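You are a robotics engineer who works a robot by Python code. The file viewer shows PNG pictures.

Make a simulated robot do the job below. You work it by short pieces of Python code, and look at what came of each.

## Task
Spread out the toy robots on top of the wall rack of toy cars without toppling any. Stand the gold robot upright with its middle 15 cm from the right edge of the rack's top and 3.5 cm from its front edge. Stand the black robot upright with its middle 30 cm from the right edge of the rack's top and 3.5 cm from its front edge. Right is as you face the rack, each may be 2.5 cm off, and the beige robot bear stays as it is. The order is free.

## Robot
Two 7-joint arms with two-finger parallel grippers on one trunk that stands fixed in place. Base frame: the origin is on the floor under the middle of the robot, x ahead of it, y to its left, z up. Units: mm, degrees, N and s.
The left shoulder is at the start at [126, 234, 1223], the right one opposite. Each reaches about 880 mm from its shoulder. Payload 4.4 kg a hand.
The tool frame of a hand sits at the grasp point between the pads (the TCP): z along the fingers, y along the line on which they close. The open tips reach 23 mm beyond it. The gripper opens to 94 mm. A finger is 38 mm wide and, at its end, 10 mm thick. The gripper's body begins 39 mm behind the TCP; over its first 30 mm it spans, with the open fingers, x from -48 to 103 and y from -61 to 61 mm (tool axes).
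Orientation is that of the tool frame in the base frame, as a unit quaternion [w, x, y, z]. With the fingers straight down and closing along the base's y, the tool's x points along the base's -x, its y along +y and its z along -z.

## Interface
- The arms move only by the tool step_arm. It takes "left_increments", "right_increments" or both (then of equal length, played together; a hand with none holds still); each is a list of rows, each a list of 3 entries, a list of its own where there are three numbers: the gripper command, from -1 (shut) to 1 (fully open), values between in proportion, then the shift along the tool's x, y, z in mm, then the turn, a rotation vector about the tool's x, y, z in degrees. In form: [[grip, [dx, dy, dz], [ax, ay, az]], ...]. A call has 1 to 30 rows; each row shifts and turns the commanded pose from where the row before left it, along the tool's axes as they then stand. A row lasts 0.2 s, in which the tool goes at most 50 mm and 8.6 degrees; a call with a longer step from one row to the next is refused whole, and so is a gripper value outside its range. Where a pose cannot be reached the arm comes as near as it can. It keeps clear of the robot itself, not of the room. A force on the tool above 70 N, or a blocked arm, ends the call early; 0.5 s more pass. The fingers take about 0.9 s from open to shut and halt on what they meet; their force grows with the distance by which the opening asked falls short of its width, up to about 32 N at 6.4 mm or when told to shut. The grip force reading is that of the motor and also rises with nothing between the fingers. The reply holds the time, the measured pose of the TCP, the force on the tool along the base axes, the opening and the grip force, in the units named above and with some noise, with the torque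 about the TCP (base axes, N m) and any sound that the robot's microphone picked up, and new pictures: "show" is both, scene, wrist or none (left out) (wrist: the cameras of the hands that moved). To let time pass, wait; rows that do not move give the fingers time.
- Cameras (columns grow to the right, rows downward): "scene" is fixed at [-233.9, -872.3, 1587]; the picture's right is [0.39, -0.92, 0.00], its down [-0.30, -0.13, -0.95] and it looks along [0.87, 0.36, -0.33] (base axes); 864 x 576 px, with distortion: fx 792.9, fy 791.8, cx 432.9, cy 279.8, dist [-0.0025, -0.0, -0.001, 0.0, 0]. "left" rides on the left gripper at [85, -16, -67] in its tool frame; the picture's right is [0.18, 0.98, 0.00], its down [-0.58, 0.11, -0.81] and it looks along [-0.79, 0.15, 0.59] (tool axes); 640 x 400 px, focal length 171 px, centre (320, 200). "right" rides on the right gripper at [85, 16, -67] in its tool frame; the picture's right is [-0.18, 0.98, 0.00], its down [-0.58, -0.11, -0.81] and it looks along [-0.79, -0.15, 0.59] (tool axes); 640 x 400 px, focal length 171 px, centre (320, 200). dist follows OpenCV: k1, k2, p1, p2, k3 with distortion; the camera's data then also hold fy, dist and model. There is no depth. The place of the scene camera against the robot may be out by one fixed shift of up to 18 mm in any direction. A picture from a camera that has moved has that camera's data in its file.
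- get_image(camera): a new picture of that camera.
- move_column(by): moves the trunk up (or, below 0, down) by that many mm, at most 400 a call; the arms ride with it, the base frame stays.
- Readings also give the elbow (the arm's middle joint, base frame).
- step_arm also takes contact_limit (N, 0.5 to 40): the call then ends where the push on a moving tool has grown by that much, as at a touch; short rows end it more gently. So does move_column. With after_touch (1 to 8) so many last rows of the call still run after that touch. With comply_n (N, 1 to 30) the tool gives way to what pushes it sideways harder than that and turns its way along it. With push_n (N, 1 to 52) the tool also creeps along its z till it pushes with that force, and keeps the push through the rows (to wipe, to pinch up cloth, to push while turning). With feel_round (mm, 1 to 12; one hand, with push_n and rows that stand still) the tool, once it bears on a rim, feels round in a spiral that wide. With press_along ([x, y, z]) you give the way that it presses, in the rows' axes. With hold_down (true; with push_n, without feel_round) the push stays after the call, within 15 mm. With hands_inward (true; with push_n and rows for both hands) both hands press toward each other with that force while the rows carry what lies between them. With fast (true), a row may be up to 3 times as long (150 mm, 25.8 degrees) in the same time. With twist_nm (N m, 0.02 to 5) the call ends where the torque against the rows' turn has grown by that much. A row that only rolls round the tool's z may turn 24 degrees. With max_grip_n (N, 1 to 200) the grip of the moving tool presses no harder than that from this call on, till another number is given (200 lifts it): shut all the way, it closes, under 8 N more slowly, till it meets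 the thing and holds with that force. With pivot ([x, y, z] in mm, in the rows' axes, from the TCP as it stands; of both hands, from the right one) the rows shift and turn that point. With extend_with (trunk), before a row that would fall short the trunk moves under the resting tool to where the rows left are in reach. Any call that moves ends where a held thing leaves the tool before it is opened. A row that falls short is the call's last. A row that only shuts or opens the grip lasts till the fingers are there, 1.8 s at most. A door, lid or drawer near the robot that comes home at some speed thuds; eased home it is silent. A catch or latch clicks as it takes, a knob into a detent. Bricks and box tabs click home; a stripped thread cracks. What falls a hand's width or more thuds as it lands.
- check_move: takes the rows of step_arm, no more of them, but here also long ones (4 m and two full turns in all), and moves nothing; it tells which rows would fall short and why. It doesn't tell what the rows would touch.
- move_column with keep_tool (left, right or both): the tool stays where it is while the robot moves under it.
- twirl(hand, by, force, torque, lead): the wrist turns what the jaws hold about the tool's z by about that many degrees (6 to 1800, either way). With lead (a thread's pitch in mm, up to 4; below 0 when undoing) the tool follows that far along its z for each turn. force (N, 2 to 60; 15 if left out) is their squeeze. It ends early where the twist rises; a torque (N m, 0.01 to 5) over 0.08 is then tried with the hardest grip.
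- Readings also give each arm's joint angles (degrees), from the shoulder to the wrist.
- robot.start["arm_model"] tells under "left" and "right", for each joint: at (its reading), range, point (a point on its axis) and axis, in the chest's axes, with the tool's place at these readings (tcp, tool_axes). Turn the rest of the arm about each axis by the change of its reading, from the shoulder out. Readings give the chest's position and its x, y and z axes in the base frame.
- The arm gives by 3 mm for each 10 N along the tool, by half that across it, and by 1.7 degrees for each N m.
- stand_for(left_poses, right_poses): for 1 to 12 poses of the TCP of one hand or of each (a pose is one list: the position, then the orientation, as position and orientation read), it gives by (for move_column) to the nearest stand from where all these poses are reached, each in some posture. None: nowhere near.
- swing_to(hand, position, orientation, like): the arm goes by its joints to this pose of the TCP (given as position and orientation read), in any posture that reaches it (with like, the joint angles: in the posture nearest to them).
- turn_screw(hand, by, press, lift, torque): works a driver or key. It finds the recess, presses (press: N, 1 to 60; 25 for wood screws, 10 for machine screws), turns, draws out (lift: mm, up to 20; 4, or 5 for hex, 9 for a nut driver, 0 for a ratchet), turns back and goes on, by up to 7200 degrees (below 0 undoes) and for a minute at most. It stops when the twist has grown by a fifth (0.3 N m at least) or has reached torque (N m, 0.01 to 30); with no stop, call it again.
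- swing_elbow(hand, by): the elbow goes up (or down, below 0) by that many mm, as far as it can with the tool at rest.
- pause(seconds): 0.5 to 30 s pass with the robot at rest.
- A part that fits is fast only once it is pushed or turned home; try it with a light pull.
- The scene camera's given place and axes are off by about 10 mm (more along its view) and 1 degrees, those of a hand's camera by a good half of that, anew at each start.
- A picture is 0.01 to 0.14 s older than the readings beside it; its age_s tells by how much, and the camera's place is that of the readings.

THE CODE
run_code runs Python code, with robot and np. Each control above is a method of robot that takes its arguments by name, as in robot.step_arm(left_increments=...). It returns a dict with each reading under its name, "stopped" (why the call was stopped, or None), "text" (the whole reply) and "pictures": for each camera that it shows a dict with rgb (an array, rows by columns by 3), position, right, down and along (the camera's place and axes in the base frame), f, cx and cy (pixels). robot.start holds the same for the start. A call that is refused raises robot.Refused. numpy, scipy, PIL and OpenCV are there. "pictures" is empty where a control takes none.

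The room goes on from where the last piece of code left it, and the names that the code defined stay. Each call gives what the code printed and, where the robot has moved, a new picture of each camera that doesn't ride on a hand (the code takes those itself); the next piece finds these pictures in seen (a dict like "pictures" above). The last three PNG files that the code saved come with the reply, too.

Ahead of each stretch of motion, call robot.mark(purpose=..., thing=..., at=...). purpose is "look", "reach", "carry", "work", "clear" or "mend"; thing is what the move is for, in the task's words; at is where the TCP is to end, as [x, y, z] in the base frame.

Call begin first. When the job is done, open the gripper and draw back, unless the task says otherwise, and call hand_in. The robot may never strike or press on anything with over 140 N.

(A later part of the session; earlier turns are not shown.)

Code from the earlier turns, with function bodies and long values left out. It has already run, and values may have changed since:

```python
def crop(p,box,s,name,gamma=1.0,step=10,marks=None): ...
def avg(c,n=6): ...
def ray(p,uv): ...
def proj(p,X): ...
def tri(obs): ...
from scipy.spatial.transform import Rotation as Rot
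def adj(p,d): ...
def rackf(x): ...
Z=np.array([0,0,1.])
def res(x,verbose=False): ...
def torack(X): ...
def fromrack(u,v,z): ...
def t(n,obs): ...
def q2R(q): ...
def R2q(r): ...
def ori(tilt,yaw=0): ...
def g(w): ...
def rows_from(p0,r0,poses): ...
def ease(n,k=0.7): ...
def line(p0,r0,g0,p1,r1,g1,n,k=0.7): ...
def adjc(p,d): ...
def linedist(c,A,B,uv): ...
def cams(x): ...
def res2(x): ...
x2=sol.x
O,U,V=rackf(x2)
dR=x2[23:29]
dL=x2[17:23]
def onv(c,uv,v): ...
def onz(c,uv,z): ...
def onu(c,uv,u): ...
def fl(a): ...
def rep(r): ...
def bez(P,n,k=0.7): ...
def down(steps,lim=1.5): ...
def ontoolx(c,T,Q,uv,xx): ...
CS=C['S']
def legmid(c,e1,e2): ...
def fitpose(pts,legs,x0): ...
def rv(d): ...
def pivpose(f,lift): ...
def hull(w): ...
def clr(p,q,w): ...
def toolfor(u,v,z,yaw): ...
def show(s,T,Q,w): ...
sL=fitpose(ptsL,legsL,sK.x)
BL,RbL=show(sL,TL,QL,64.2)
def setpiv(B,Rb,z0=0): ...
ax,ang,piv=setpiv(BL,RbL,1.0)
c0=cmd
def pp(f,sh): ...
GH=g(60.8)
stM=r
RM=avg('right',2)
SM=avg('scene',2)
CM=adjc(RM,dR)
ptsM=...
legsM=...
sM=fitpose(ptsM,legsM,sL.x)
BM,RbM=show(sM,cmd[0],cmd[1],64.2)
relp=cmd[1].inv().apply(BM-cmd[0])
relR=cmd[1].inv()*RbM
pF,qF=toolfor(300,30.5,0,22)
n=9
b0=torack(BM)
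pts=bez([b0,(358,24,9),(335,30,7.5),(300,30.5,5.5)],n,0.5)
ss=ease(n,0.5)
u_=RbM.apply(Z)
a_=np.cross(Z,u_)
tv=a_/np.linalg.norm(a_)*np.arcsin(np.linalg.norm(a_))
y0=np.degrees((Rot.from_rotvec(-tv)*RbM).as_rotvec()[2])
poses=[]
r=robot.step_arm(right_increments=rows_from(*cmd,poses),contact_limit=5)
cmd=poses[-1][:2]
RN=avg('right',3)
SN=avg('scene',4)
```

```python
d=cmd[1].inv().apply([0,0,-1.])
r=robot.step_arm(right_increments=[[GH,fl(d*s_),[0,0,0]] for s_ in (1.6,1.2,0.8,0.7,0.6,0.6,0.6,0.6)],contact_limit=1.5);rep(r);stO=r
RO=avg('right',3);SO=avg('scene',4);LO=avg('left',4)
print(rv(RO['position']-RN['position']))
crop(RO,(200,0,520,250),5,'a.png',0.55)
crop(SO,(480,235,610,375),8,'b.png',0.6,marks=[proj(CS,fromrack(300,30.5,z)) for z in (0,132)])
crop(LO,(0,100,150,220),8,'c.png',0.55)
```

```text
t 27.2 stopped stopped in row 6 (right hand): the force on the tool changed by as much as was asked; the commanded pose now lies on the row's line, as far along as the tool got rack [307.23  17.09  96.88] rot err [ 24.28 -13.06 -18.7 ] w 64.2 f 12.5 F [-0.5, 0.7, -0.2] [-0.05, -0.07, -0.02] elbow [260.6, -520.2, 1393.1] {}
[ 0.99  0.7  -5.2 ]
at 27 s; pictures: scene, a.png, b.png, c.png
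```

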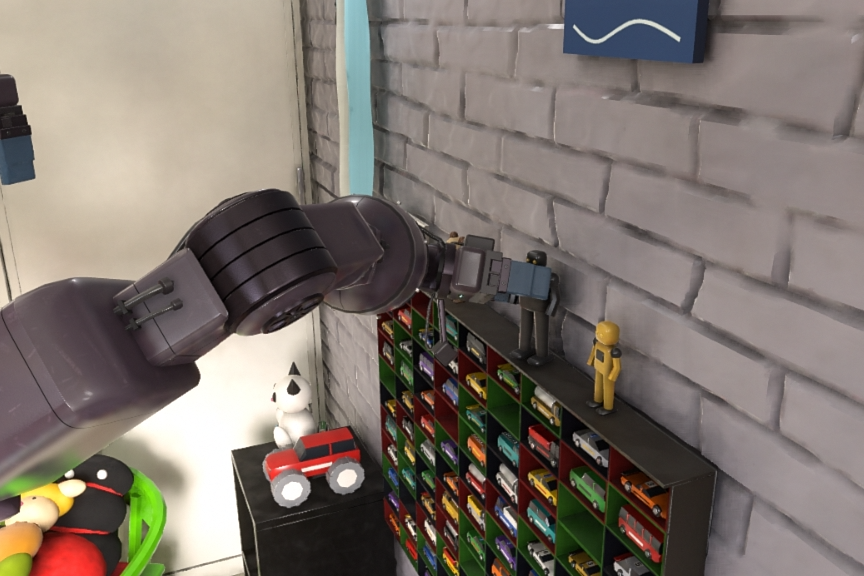

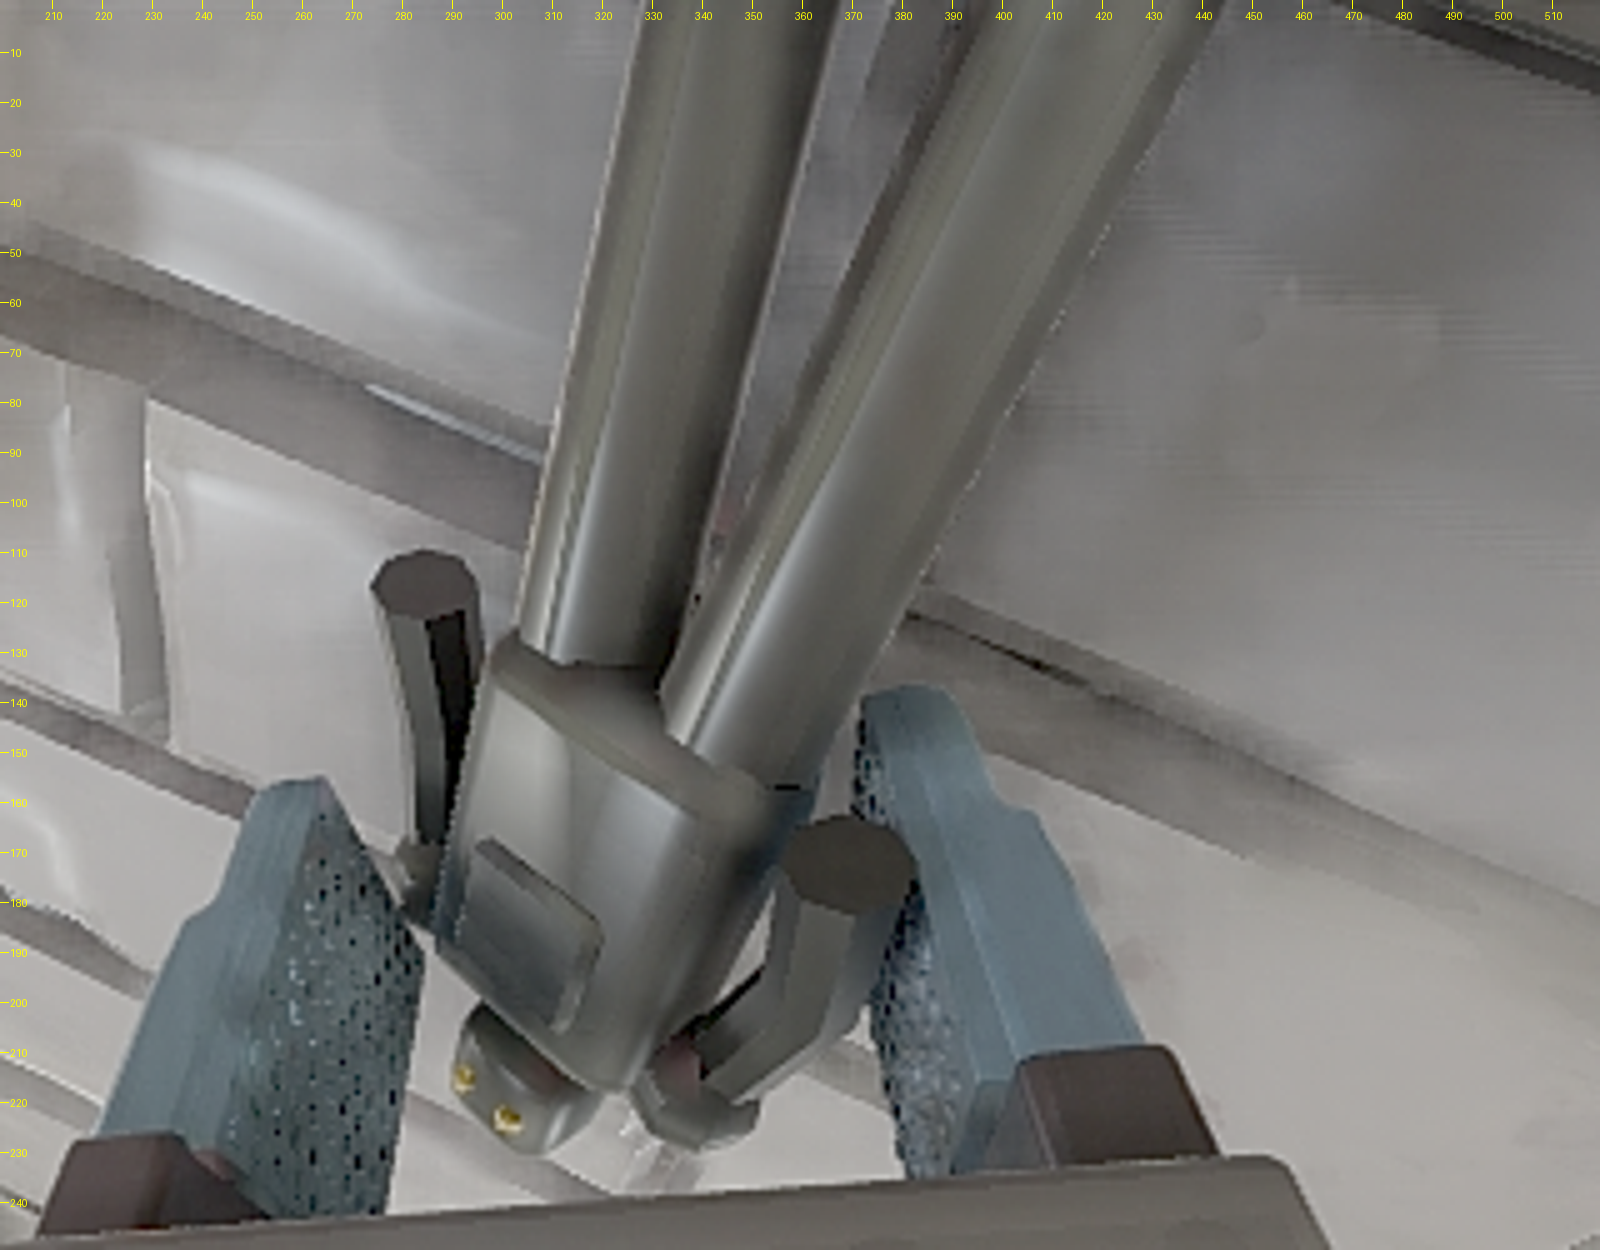

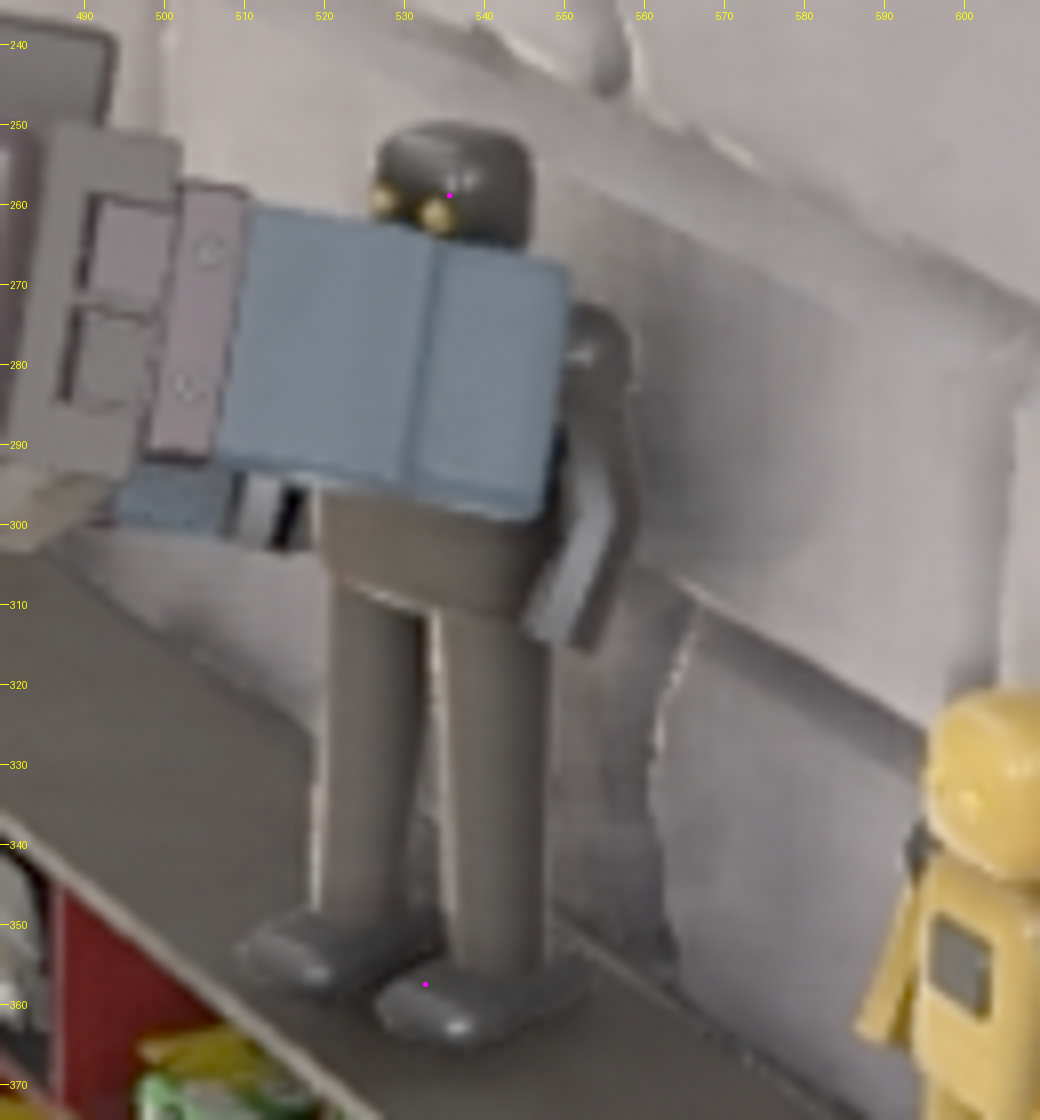

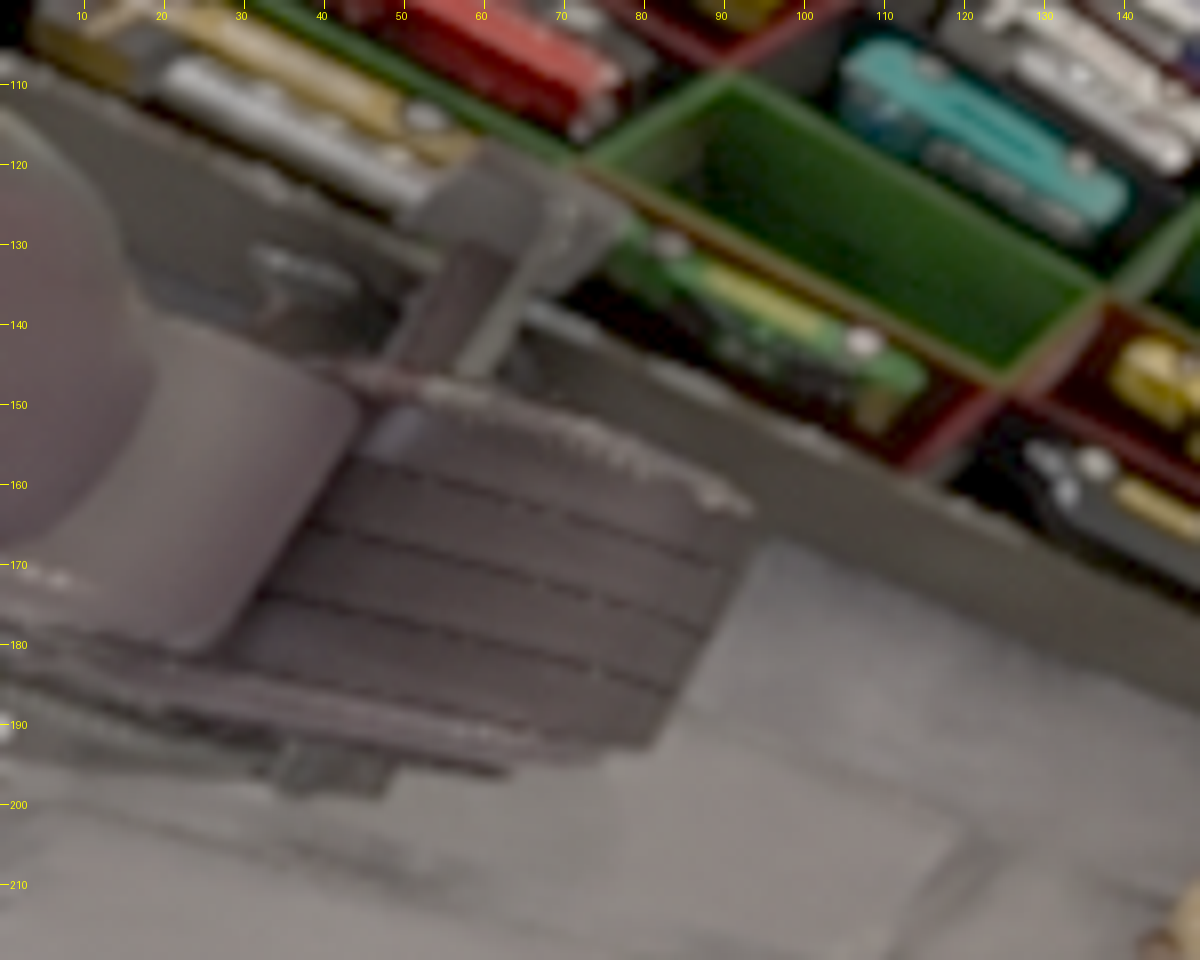

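```python
cmd=(cmd[0]-Z*4.3,cmd[1]);END=cmd[0]-cmd[1].apply([0,0,140])
robot.mark(purpose="clear",thing="black robot",at=fl(END))
r=robot.step_arm(right_increments=[[g(68),[0,0,0],[0,0,0]],[g(79),[0,0,0],[0,0,0]]]);rep(r)
RP=avg('right',3);SP=avg('scene',4)
crop(RP,(200,0,520,250),5,'a.png',0.55)
crop(SP,(480,235,610,375),8,'b.png',0.6,marks=[proj(CS,fromrack(300,30.5,z)) for z in (0,132)])
print(robot.check_move(right_increments=rows_from(*cmd,line(*cmd,g(79),END,cmd[1],g(79),7,0.9)))['text'],torack(END))
```

```text
t 28.3 stopped None rack [307.3   17.02  96.78] rot err [ 24.28 -13.06 -18.7 ] w 79.0 f 0.0 F [-0.2, 0.3, -0.4] [0.02, 0.02, -0.01] elbow [260.6, -520.2, 1393.1] {'left_mean force': [0.16, 0.16, 0.13], 'right_mean force': [-0.05, 0.13, 0.37]}
every row is in reach [ 357.53 -109.05  125.17]
at 28 s; pictures: scene, a.png, b.png
```

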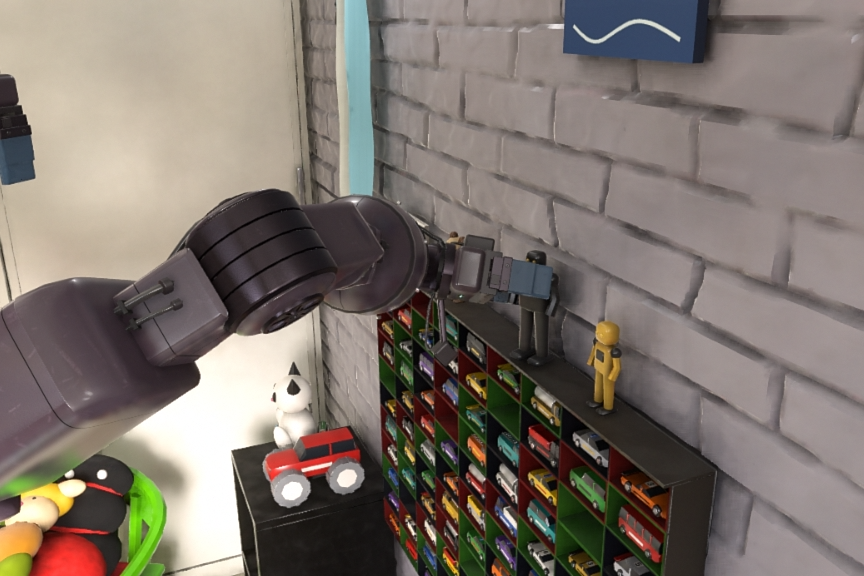

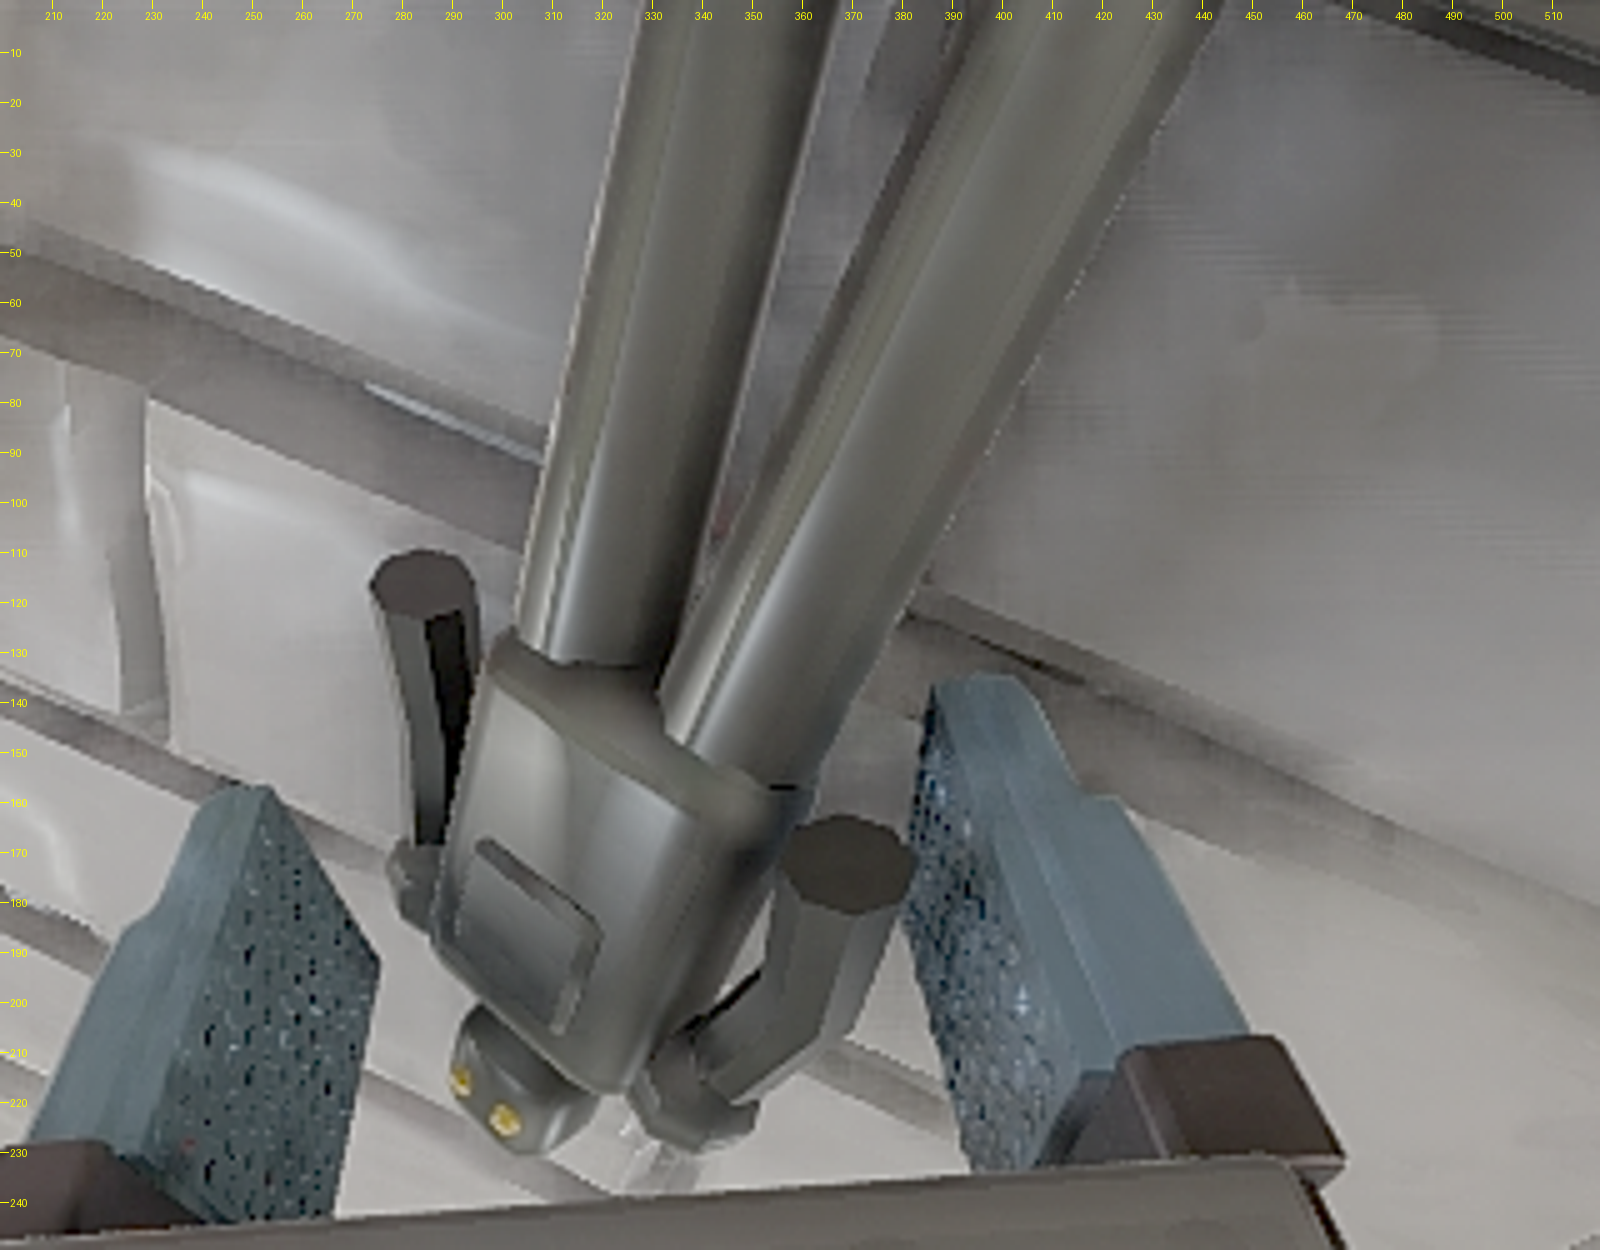

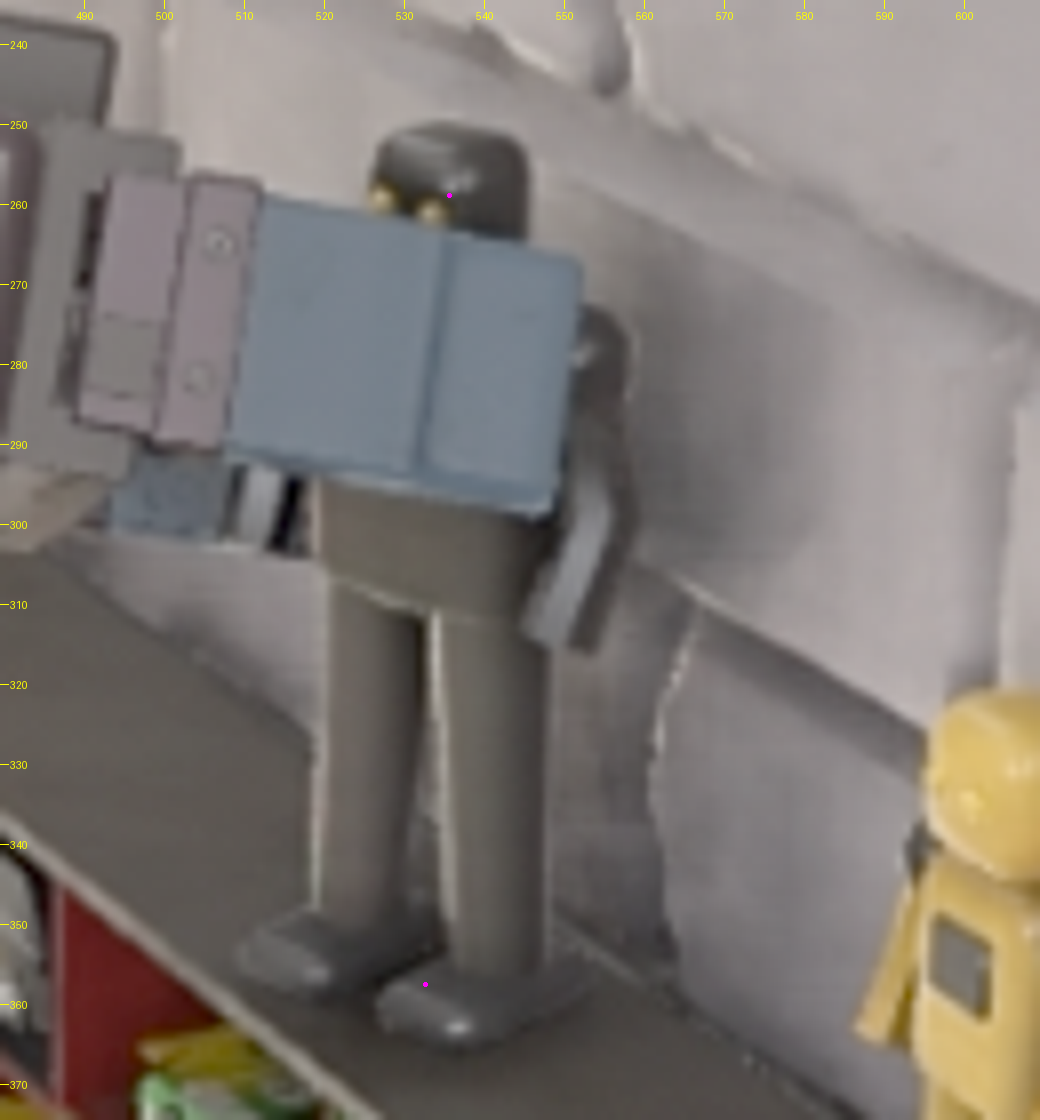

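```python
r=robot.step_arm(right_increments=rows_from(*cmd,line(*cmd,g(79),END,cmd[1],g(79),7,0.9)));cmd=(END,cmd[1]);rep(r)
RQ=avg('right',4);SQ=avg('scene',4);LQ=avg('left',4);CQ=adjc(RQ,dR)
mk=[fromrack(300,35,132),fromrack(150,35,91.3)]+[x2[30+3*k:33+3*k] for k in (5,6,7)]
crop(RQ,(0,0,640,260),2,'a.png',0.6,step=20,marks=[proj(CQ,m) for m in mk])
crop(SQ,(360,195,730,500),4,'b.png',0.7,marks=[proj(CS,m) for m in mk])
crop(LQ,(0,100,190,240),6,'c.png',0.6,marks=[proj(adjc(LQ,dL),m) for m in mk])
```

```text
t 30.2 stopped None rack [ 358.26 -110.41  124.38] rot err [ 24.15 -13.05 -18.76] w 79.0 f 0.1 F [-0.4, -0.1, 0.2] [-0.02, 0.0, 0.01] elbow [241.2, -506.9, 1419.3] {}
at 30 s; pictures: scene, a.png, b.png, c.png
```

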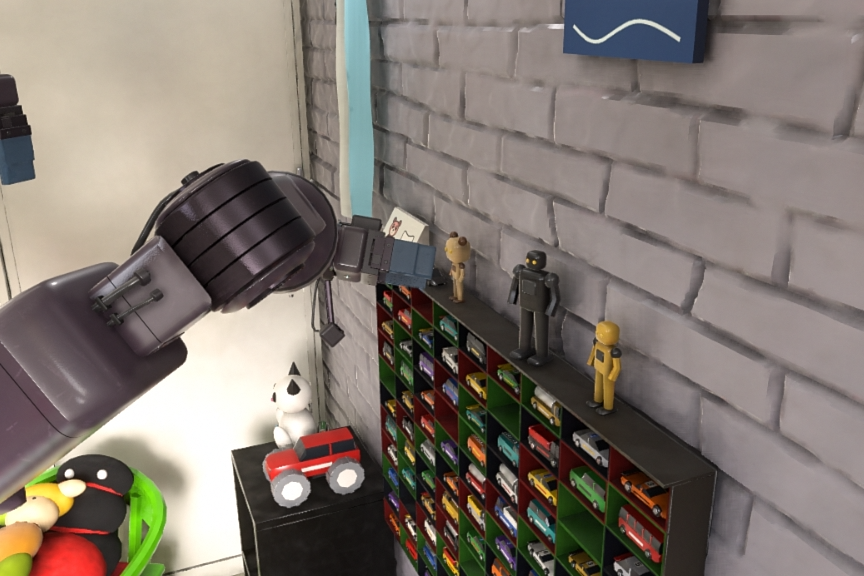

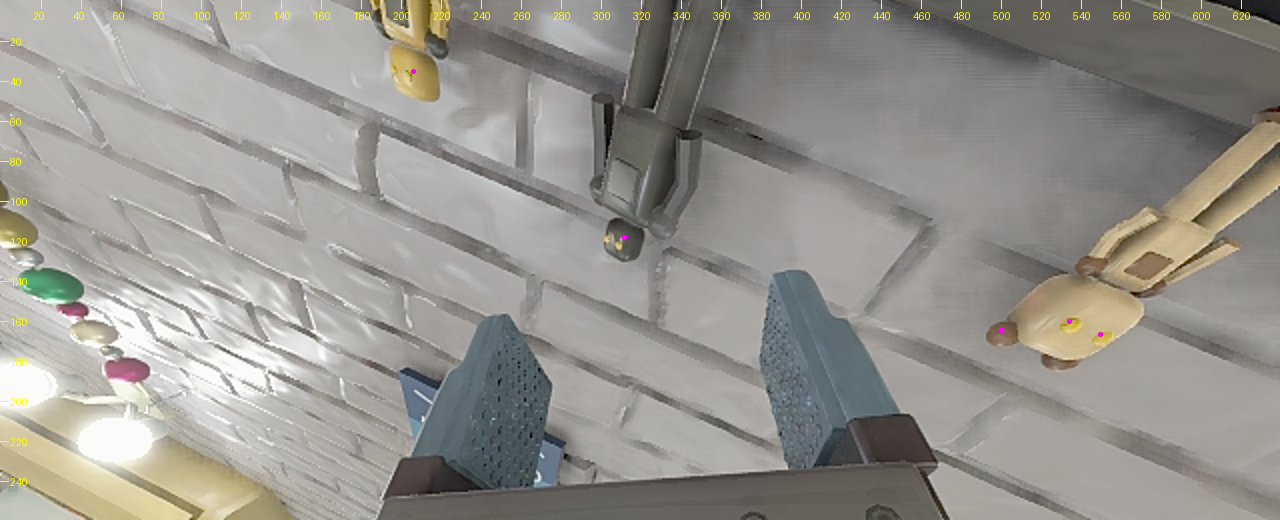

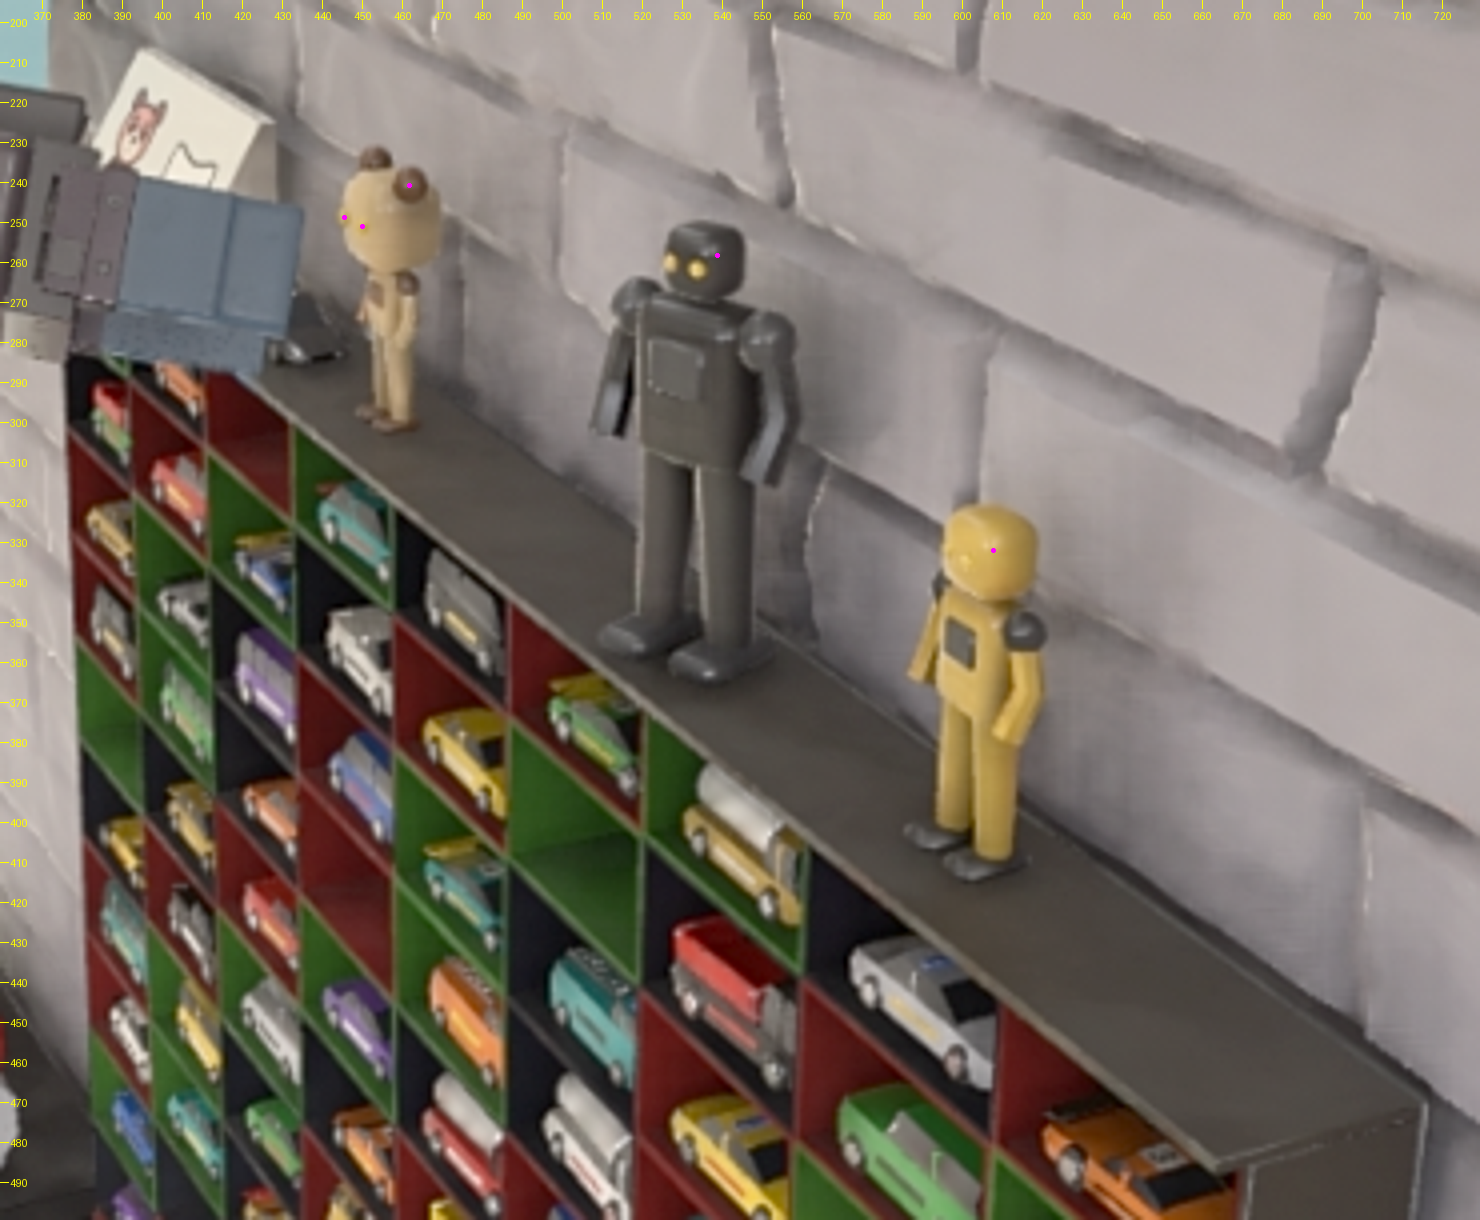

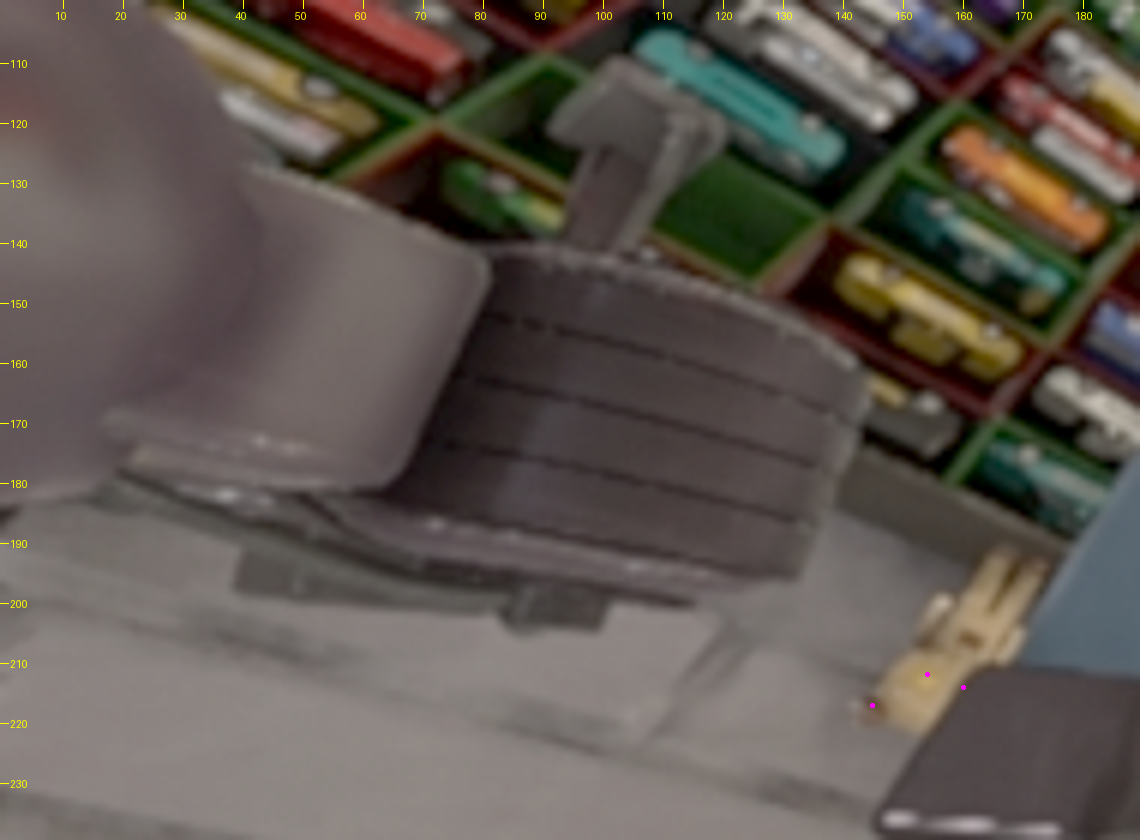

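```python
t('gold',[(CS,(607.3,332.3)),(CQ,(206.8,36.3))])
t('black',[(CS,(535.7,259.5)),(CQ,(311.2,119.3))])
t('bear ear',[(CS,(462,240.7)),(CQ,(500.3,166))]);print(torack(x2[45:48]))
```

```text
gold [ 552.4 -747.9 1252.9] [150.45  34.67  91.58] [array([ 0.1, -0.6]), array([-0.3, -0.7])]
black [ 656.3 -639.1 1292.9] [300.84  30.76 131.58] [array([-0.1, -0.5]), array([-0.1, -0.5])]
bear ear [ 810.4 -486.2 1260.6] [517.92  30.96  99.28] [array([-0.3, -0.4]), array([ 0. , -0.7])]
[517.3   30.74  98.74]
at 30 s; pictures: none, as the robot has not moved
```

Request:
hand_in()

```text
Handed in.
```

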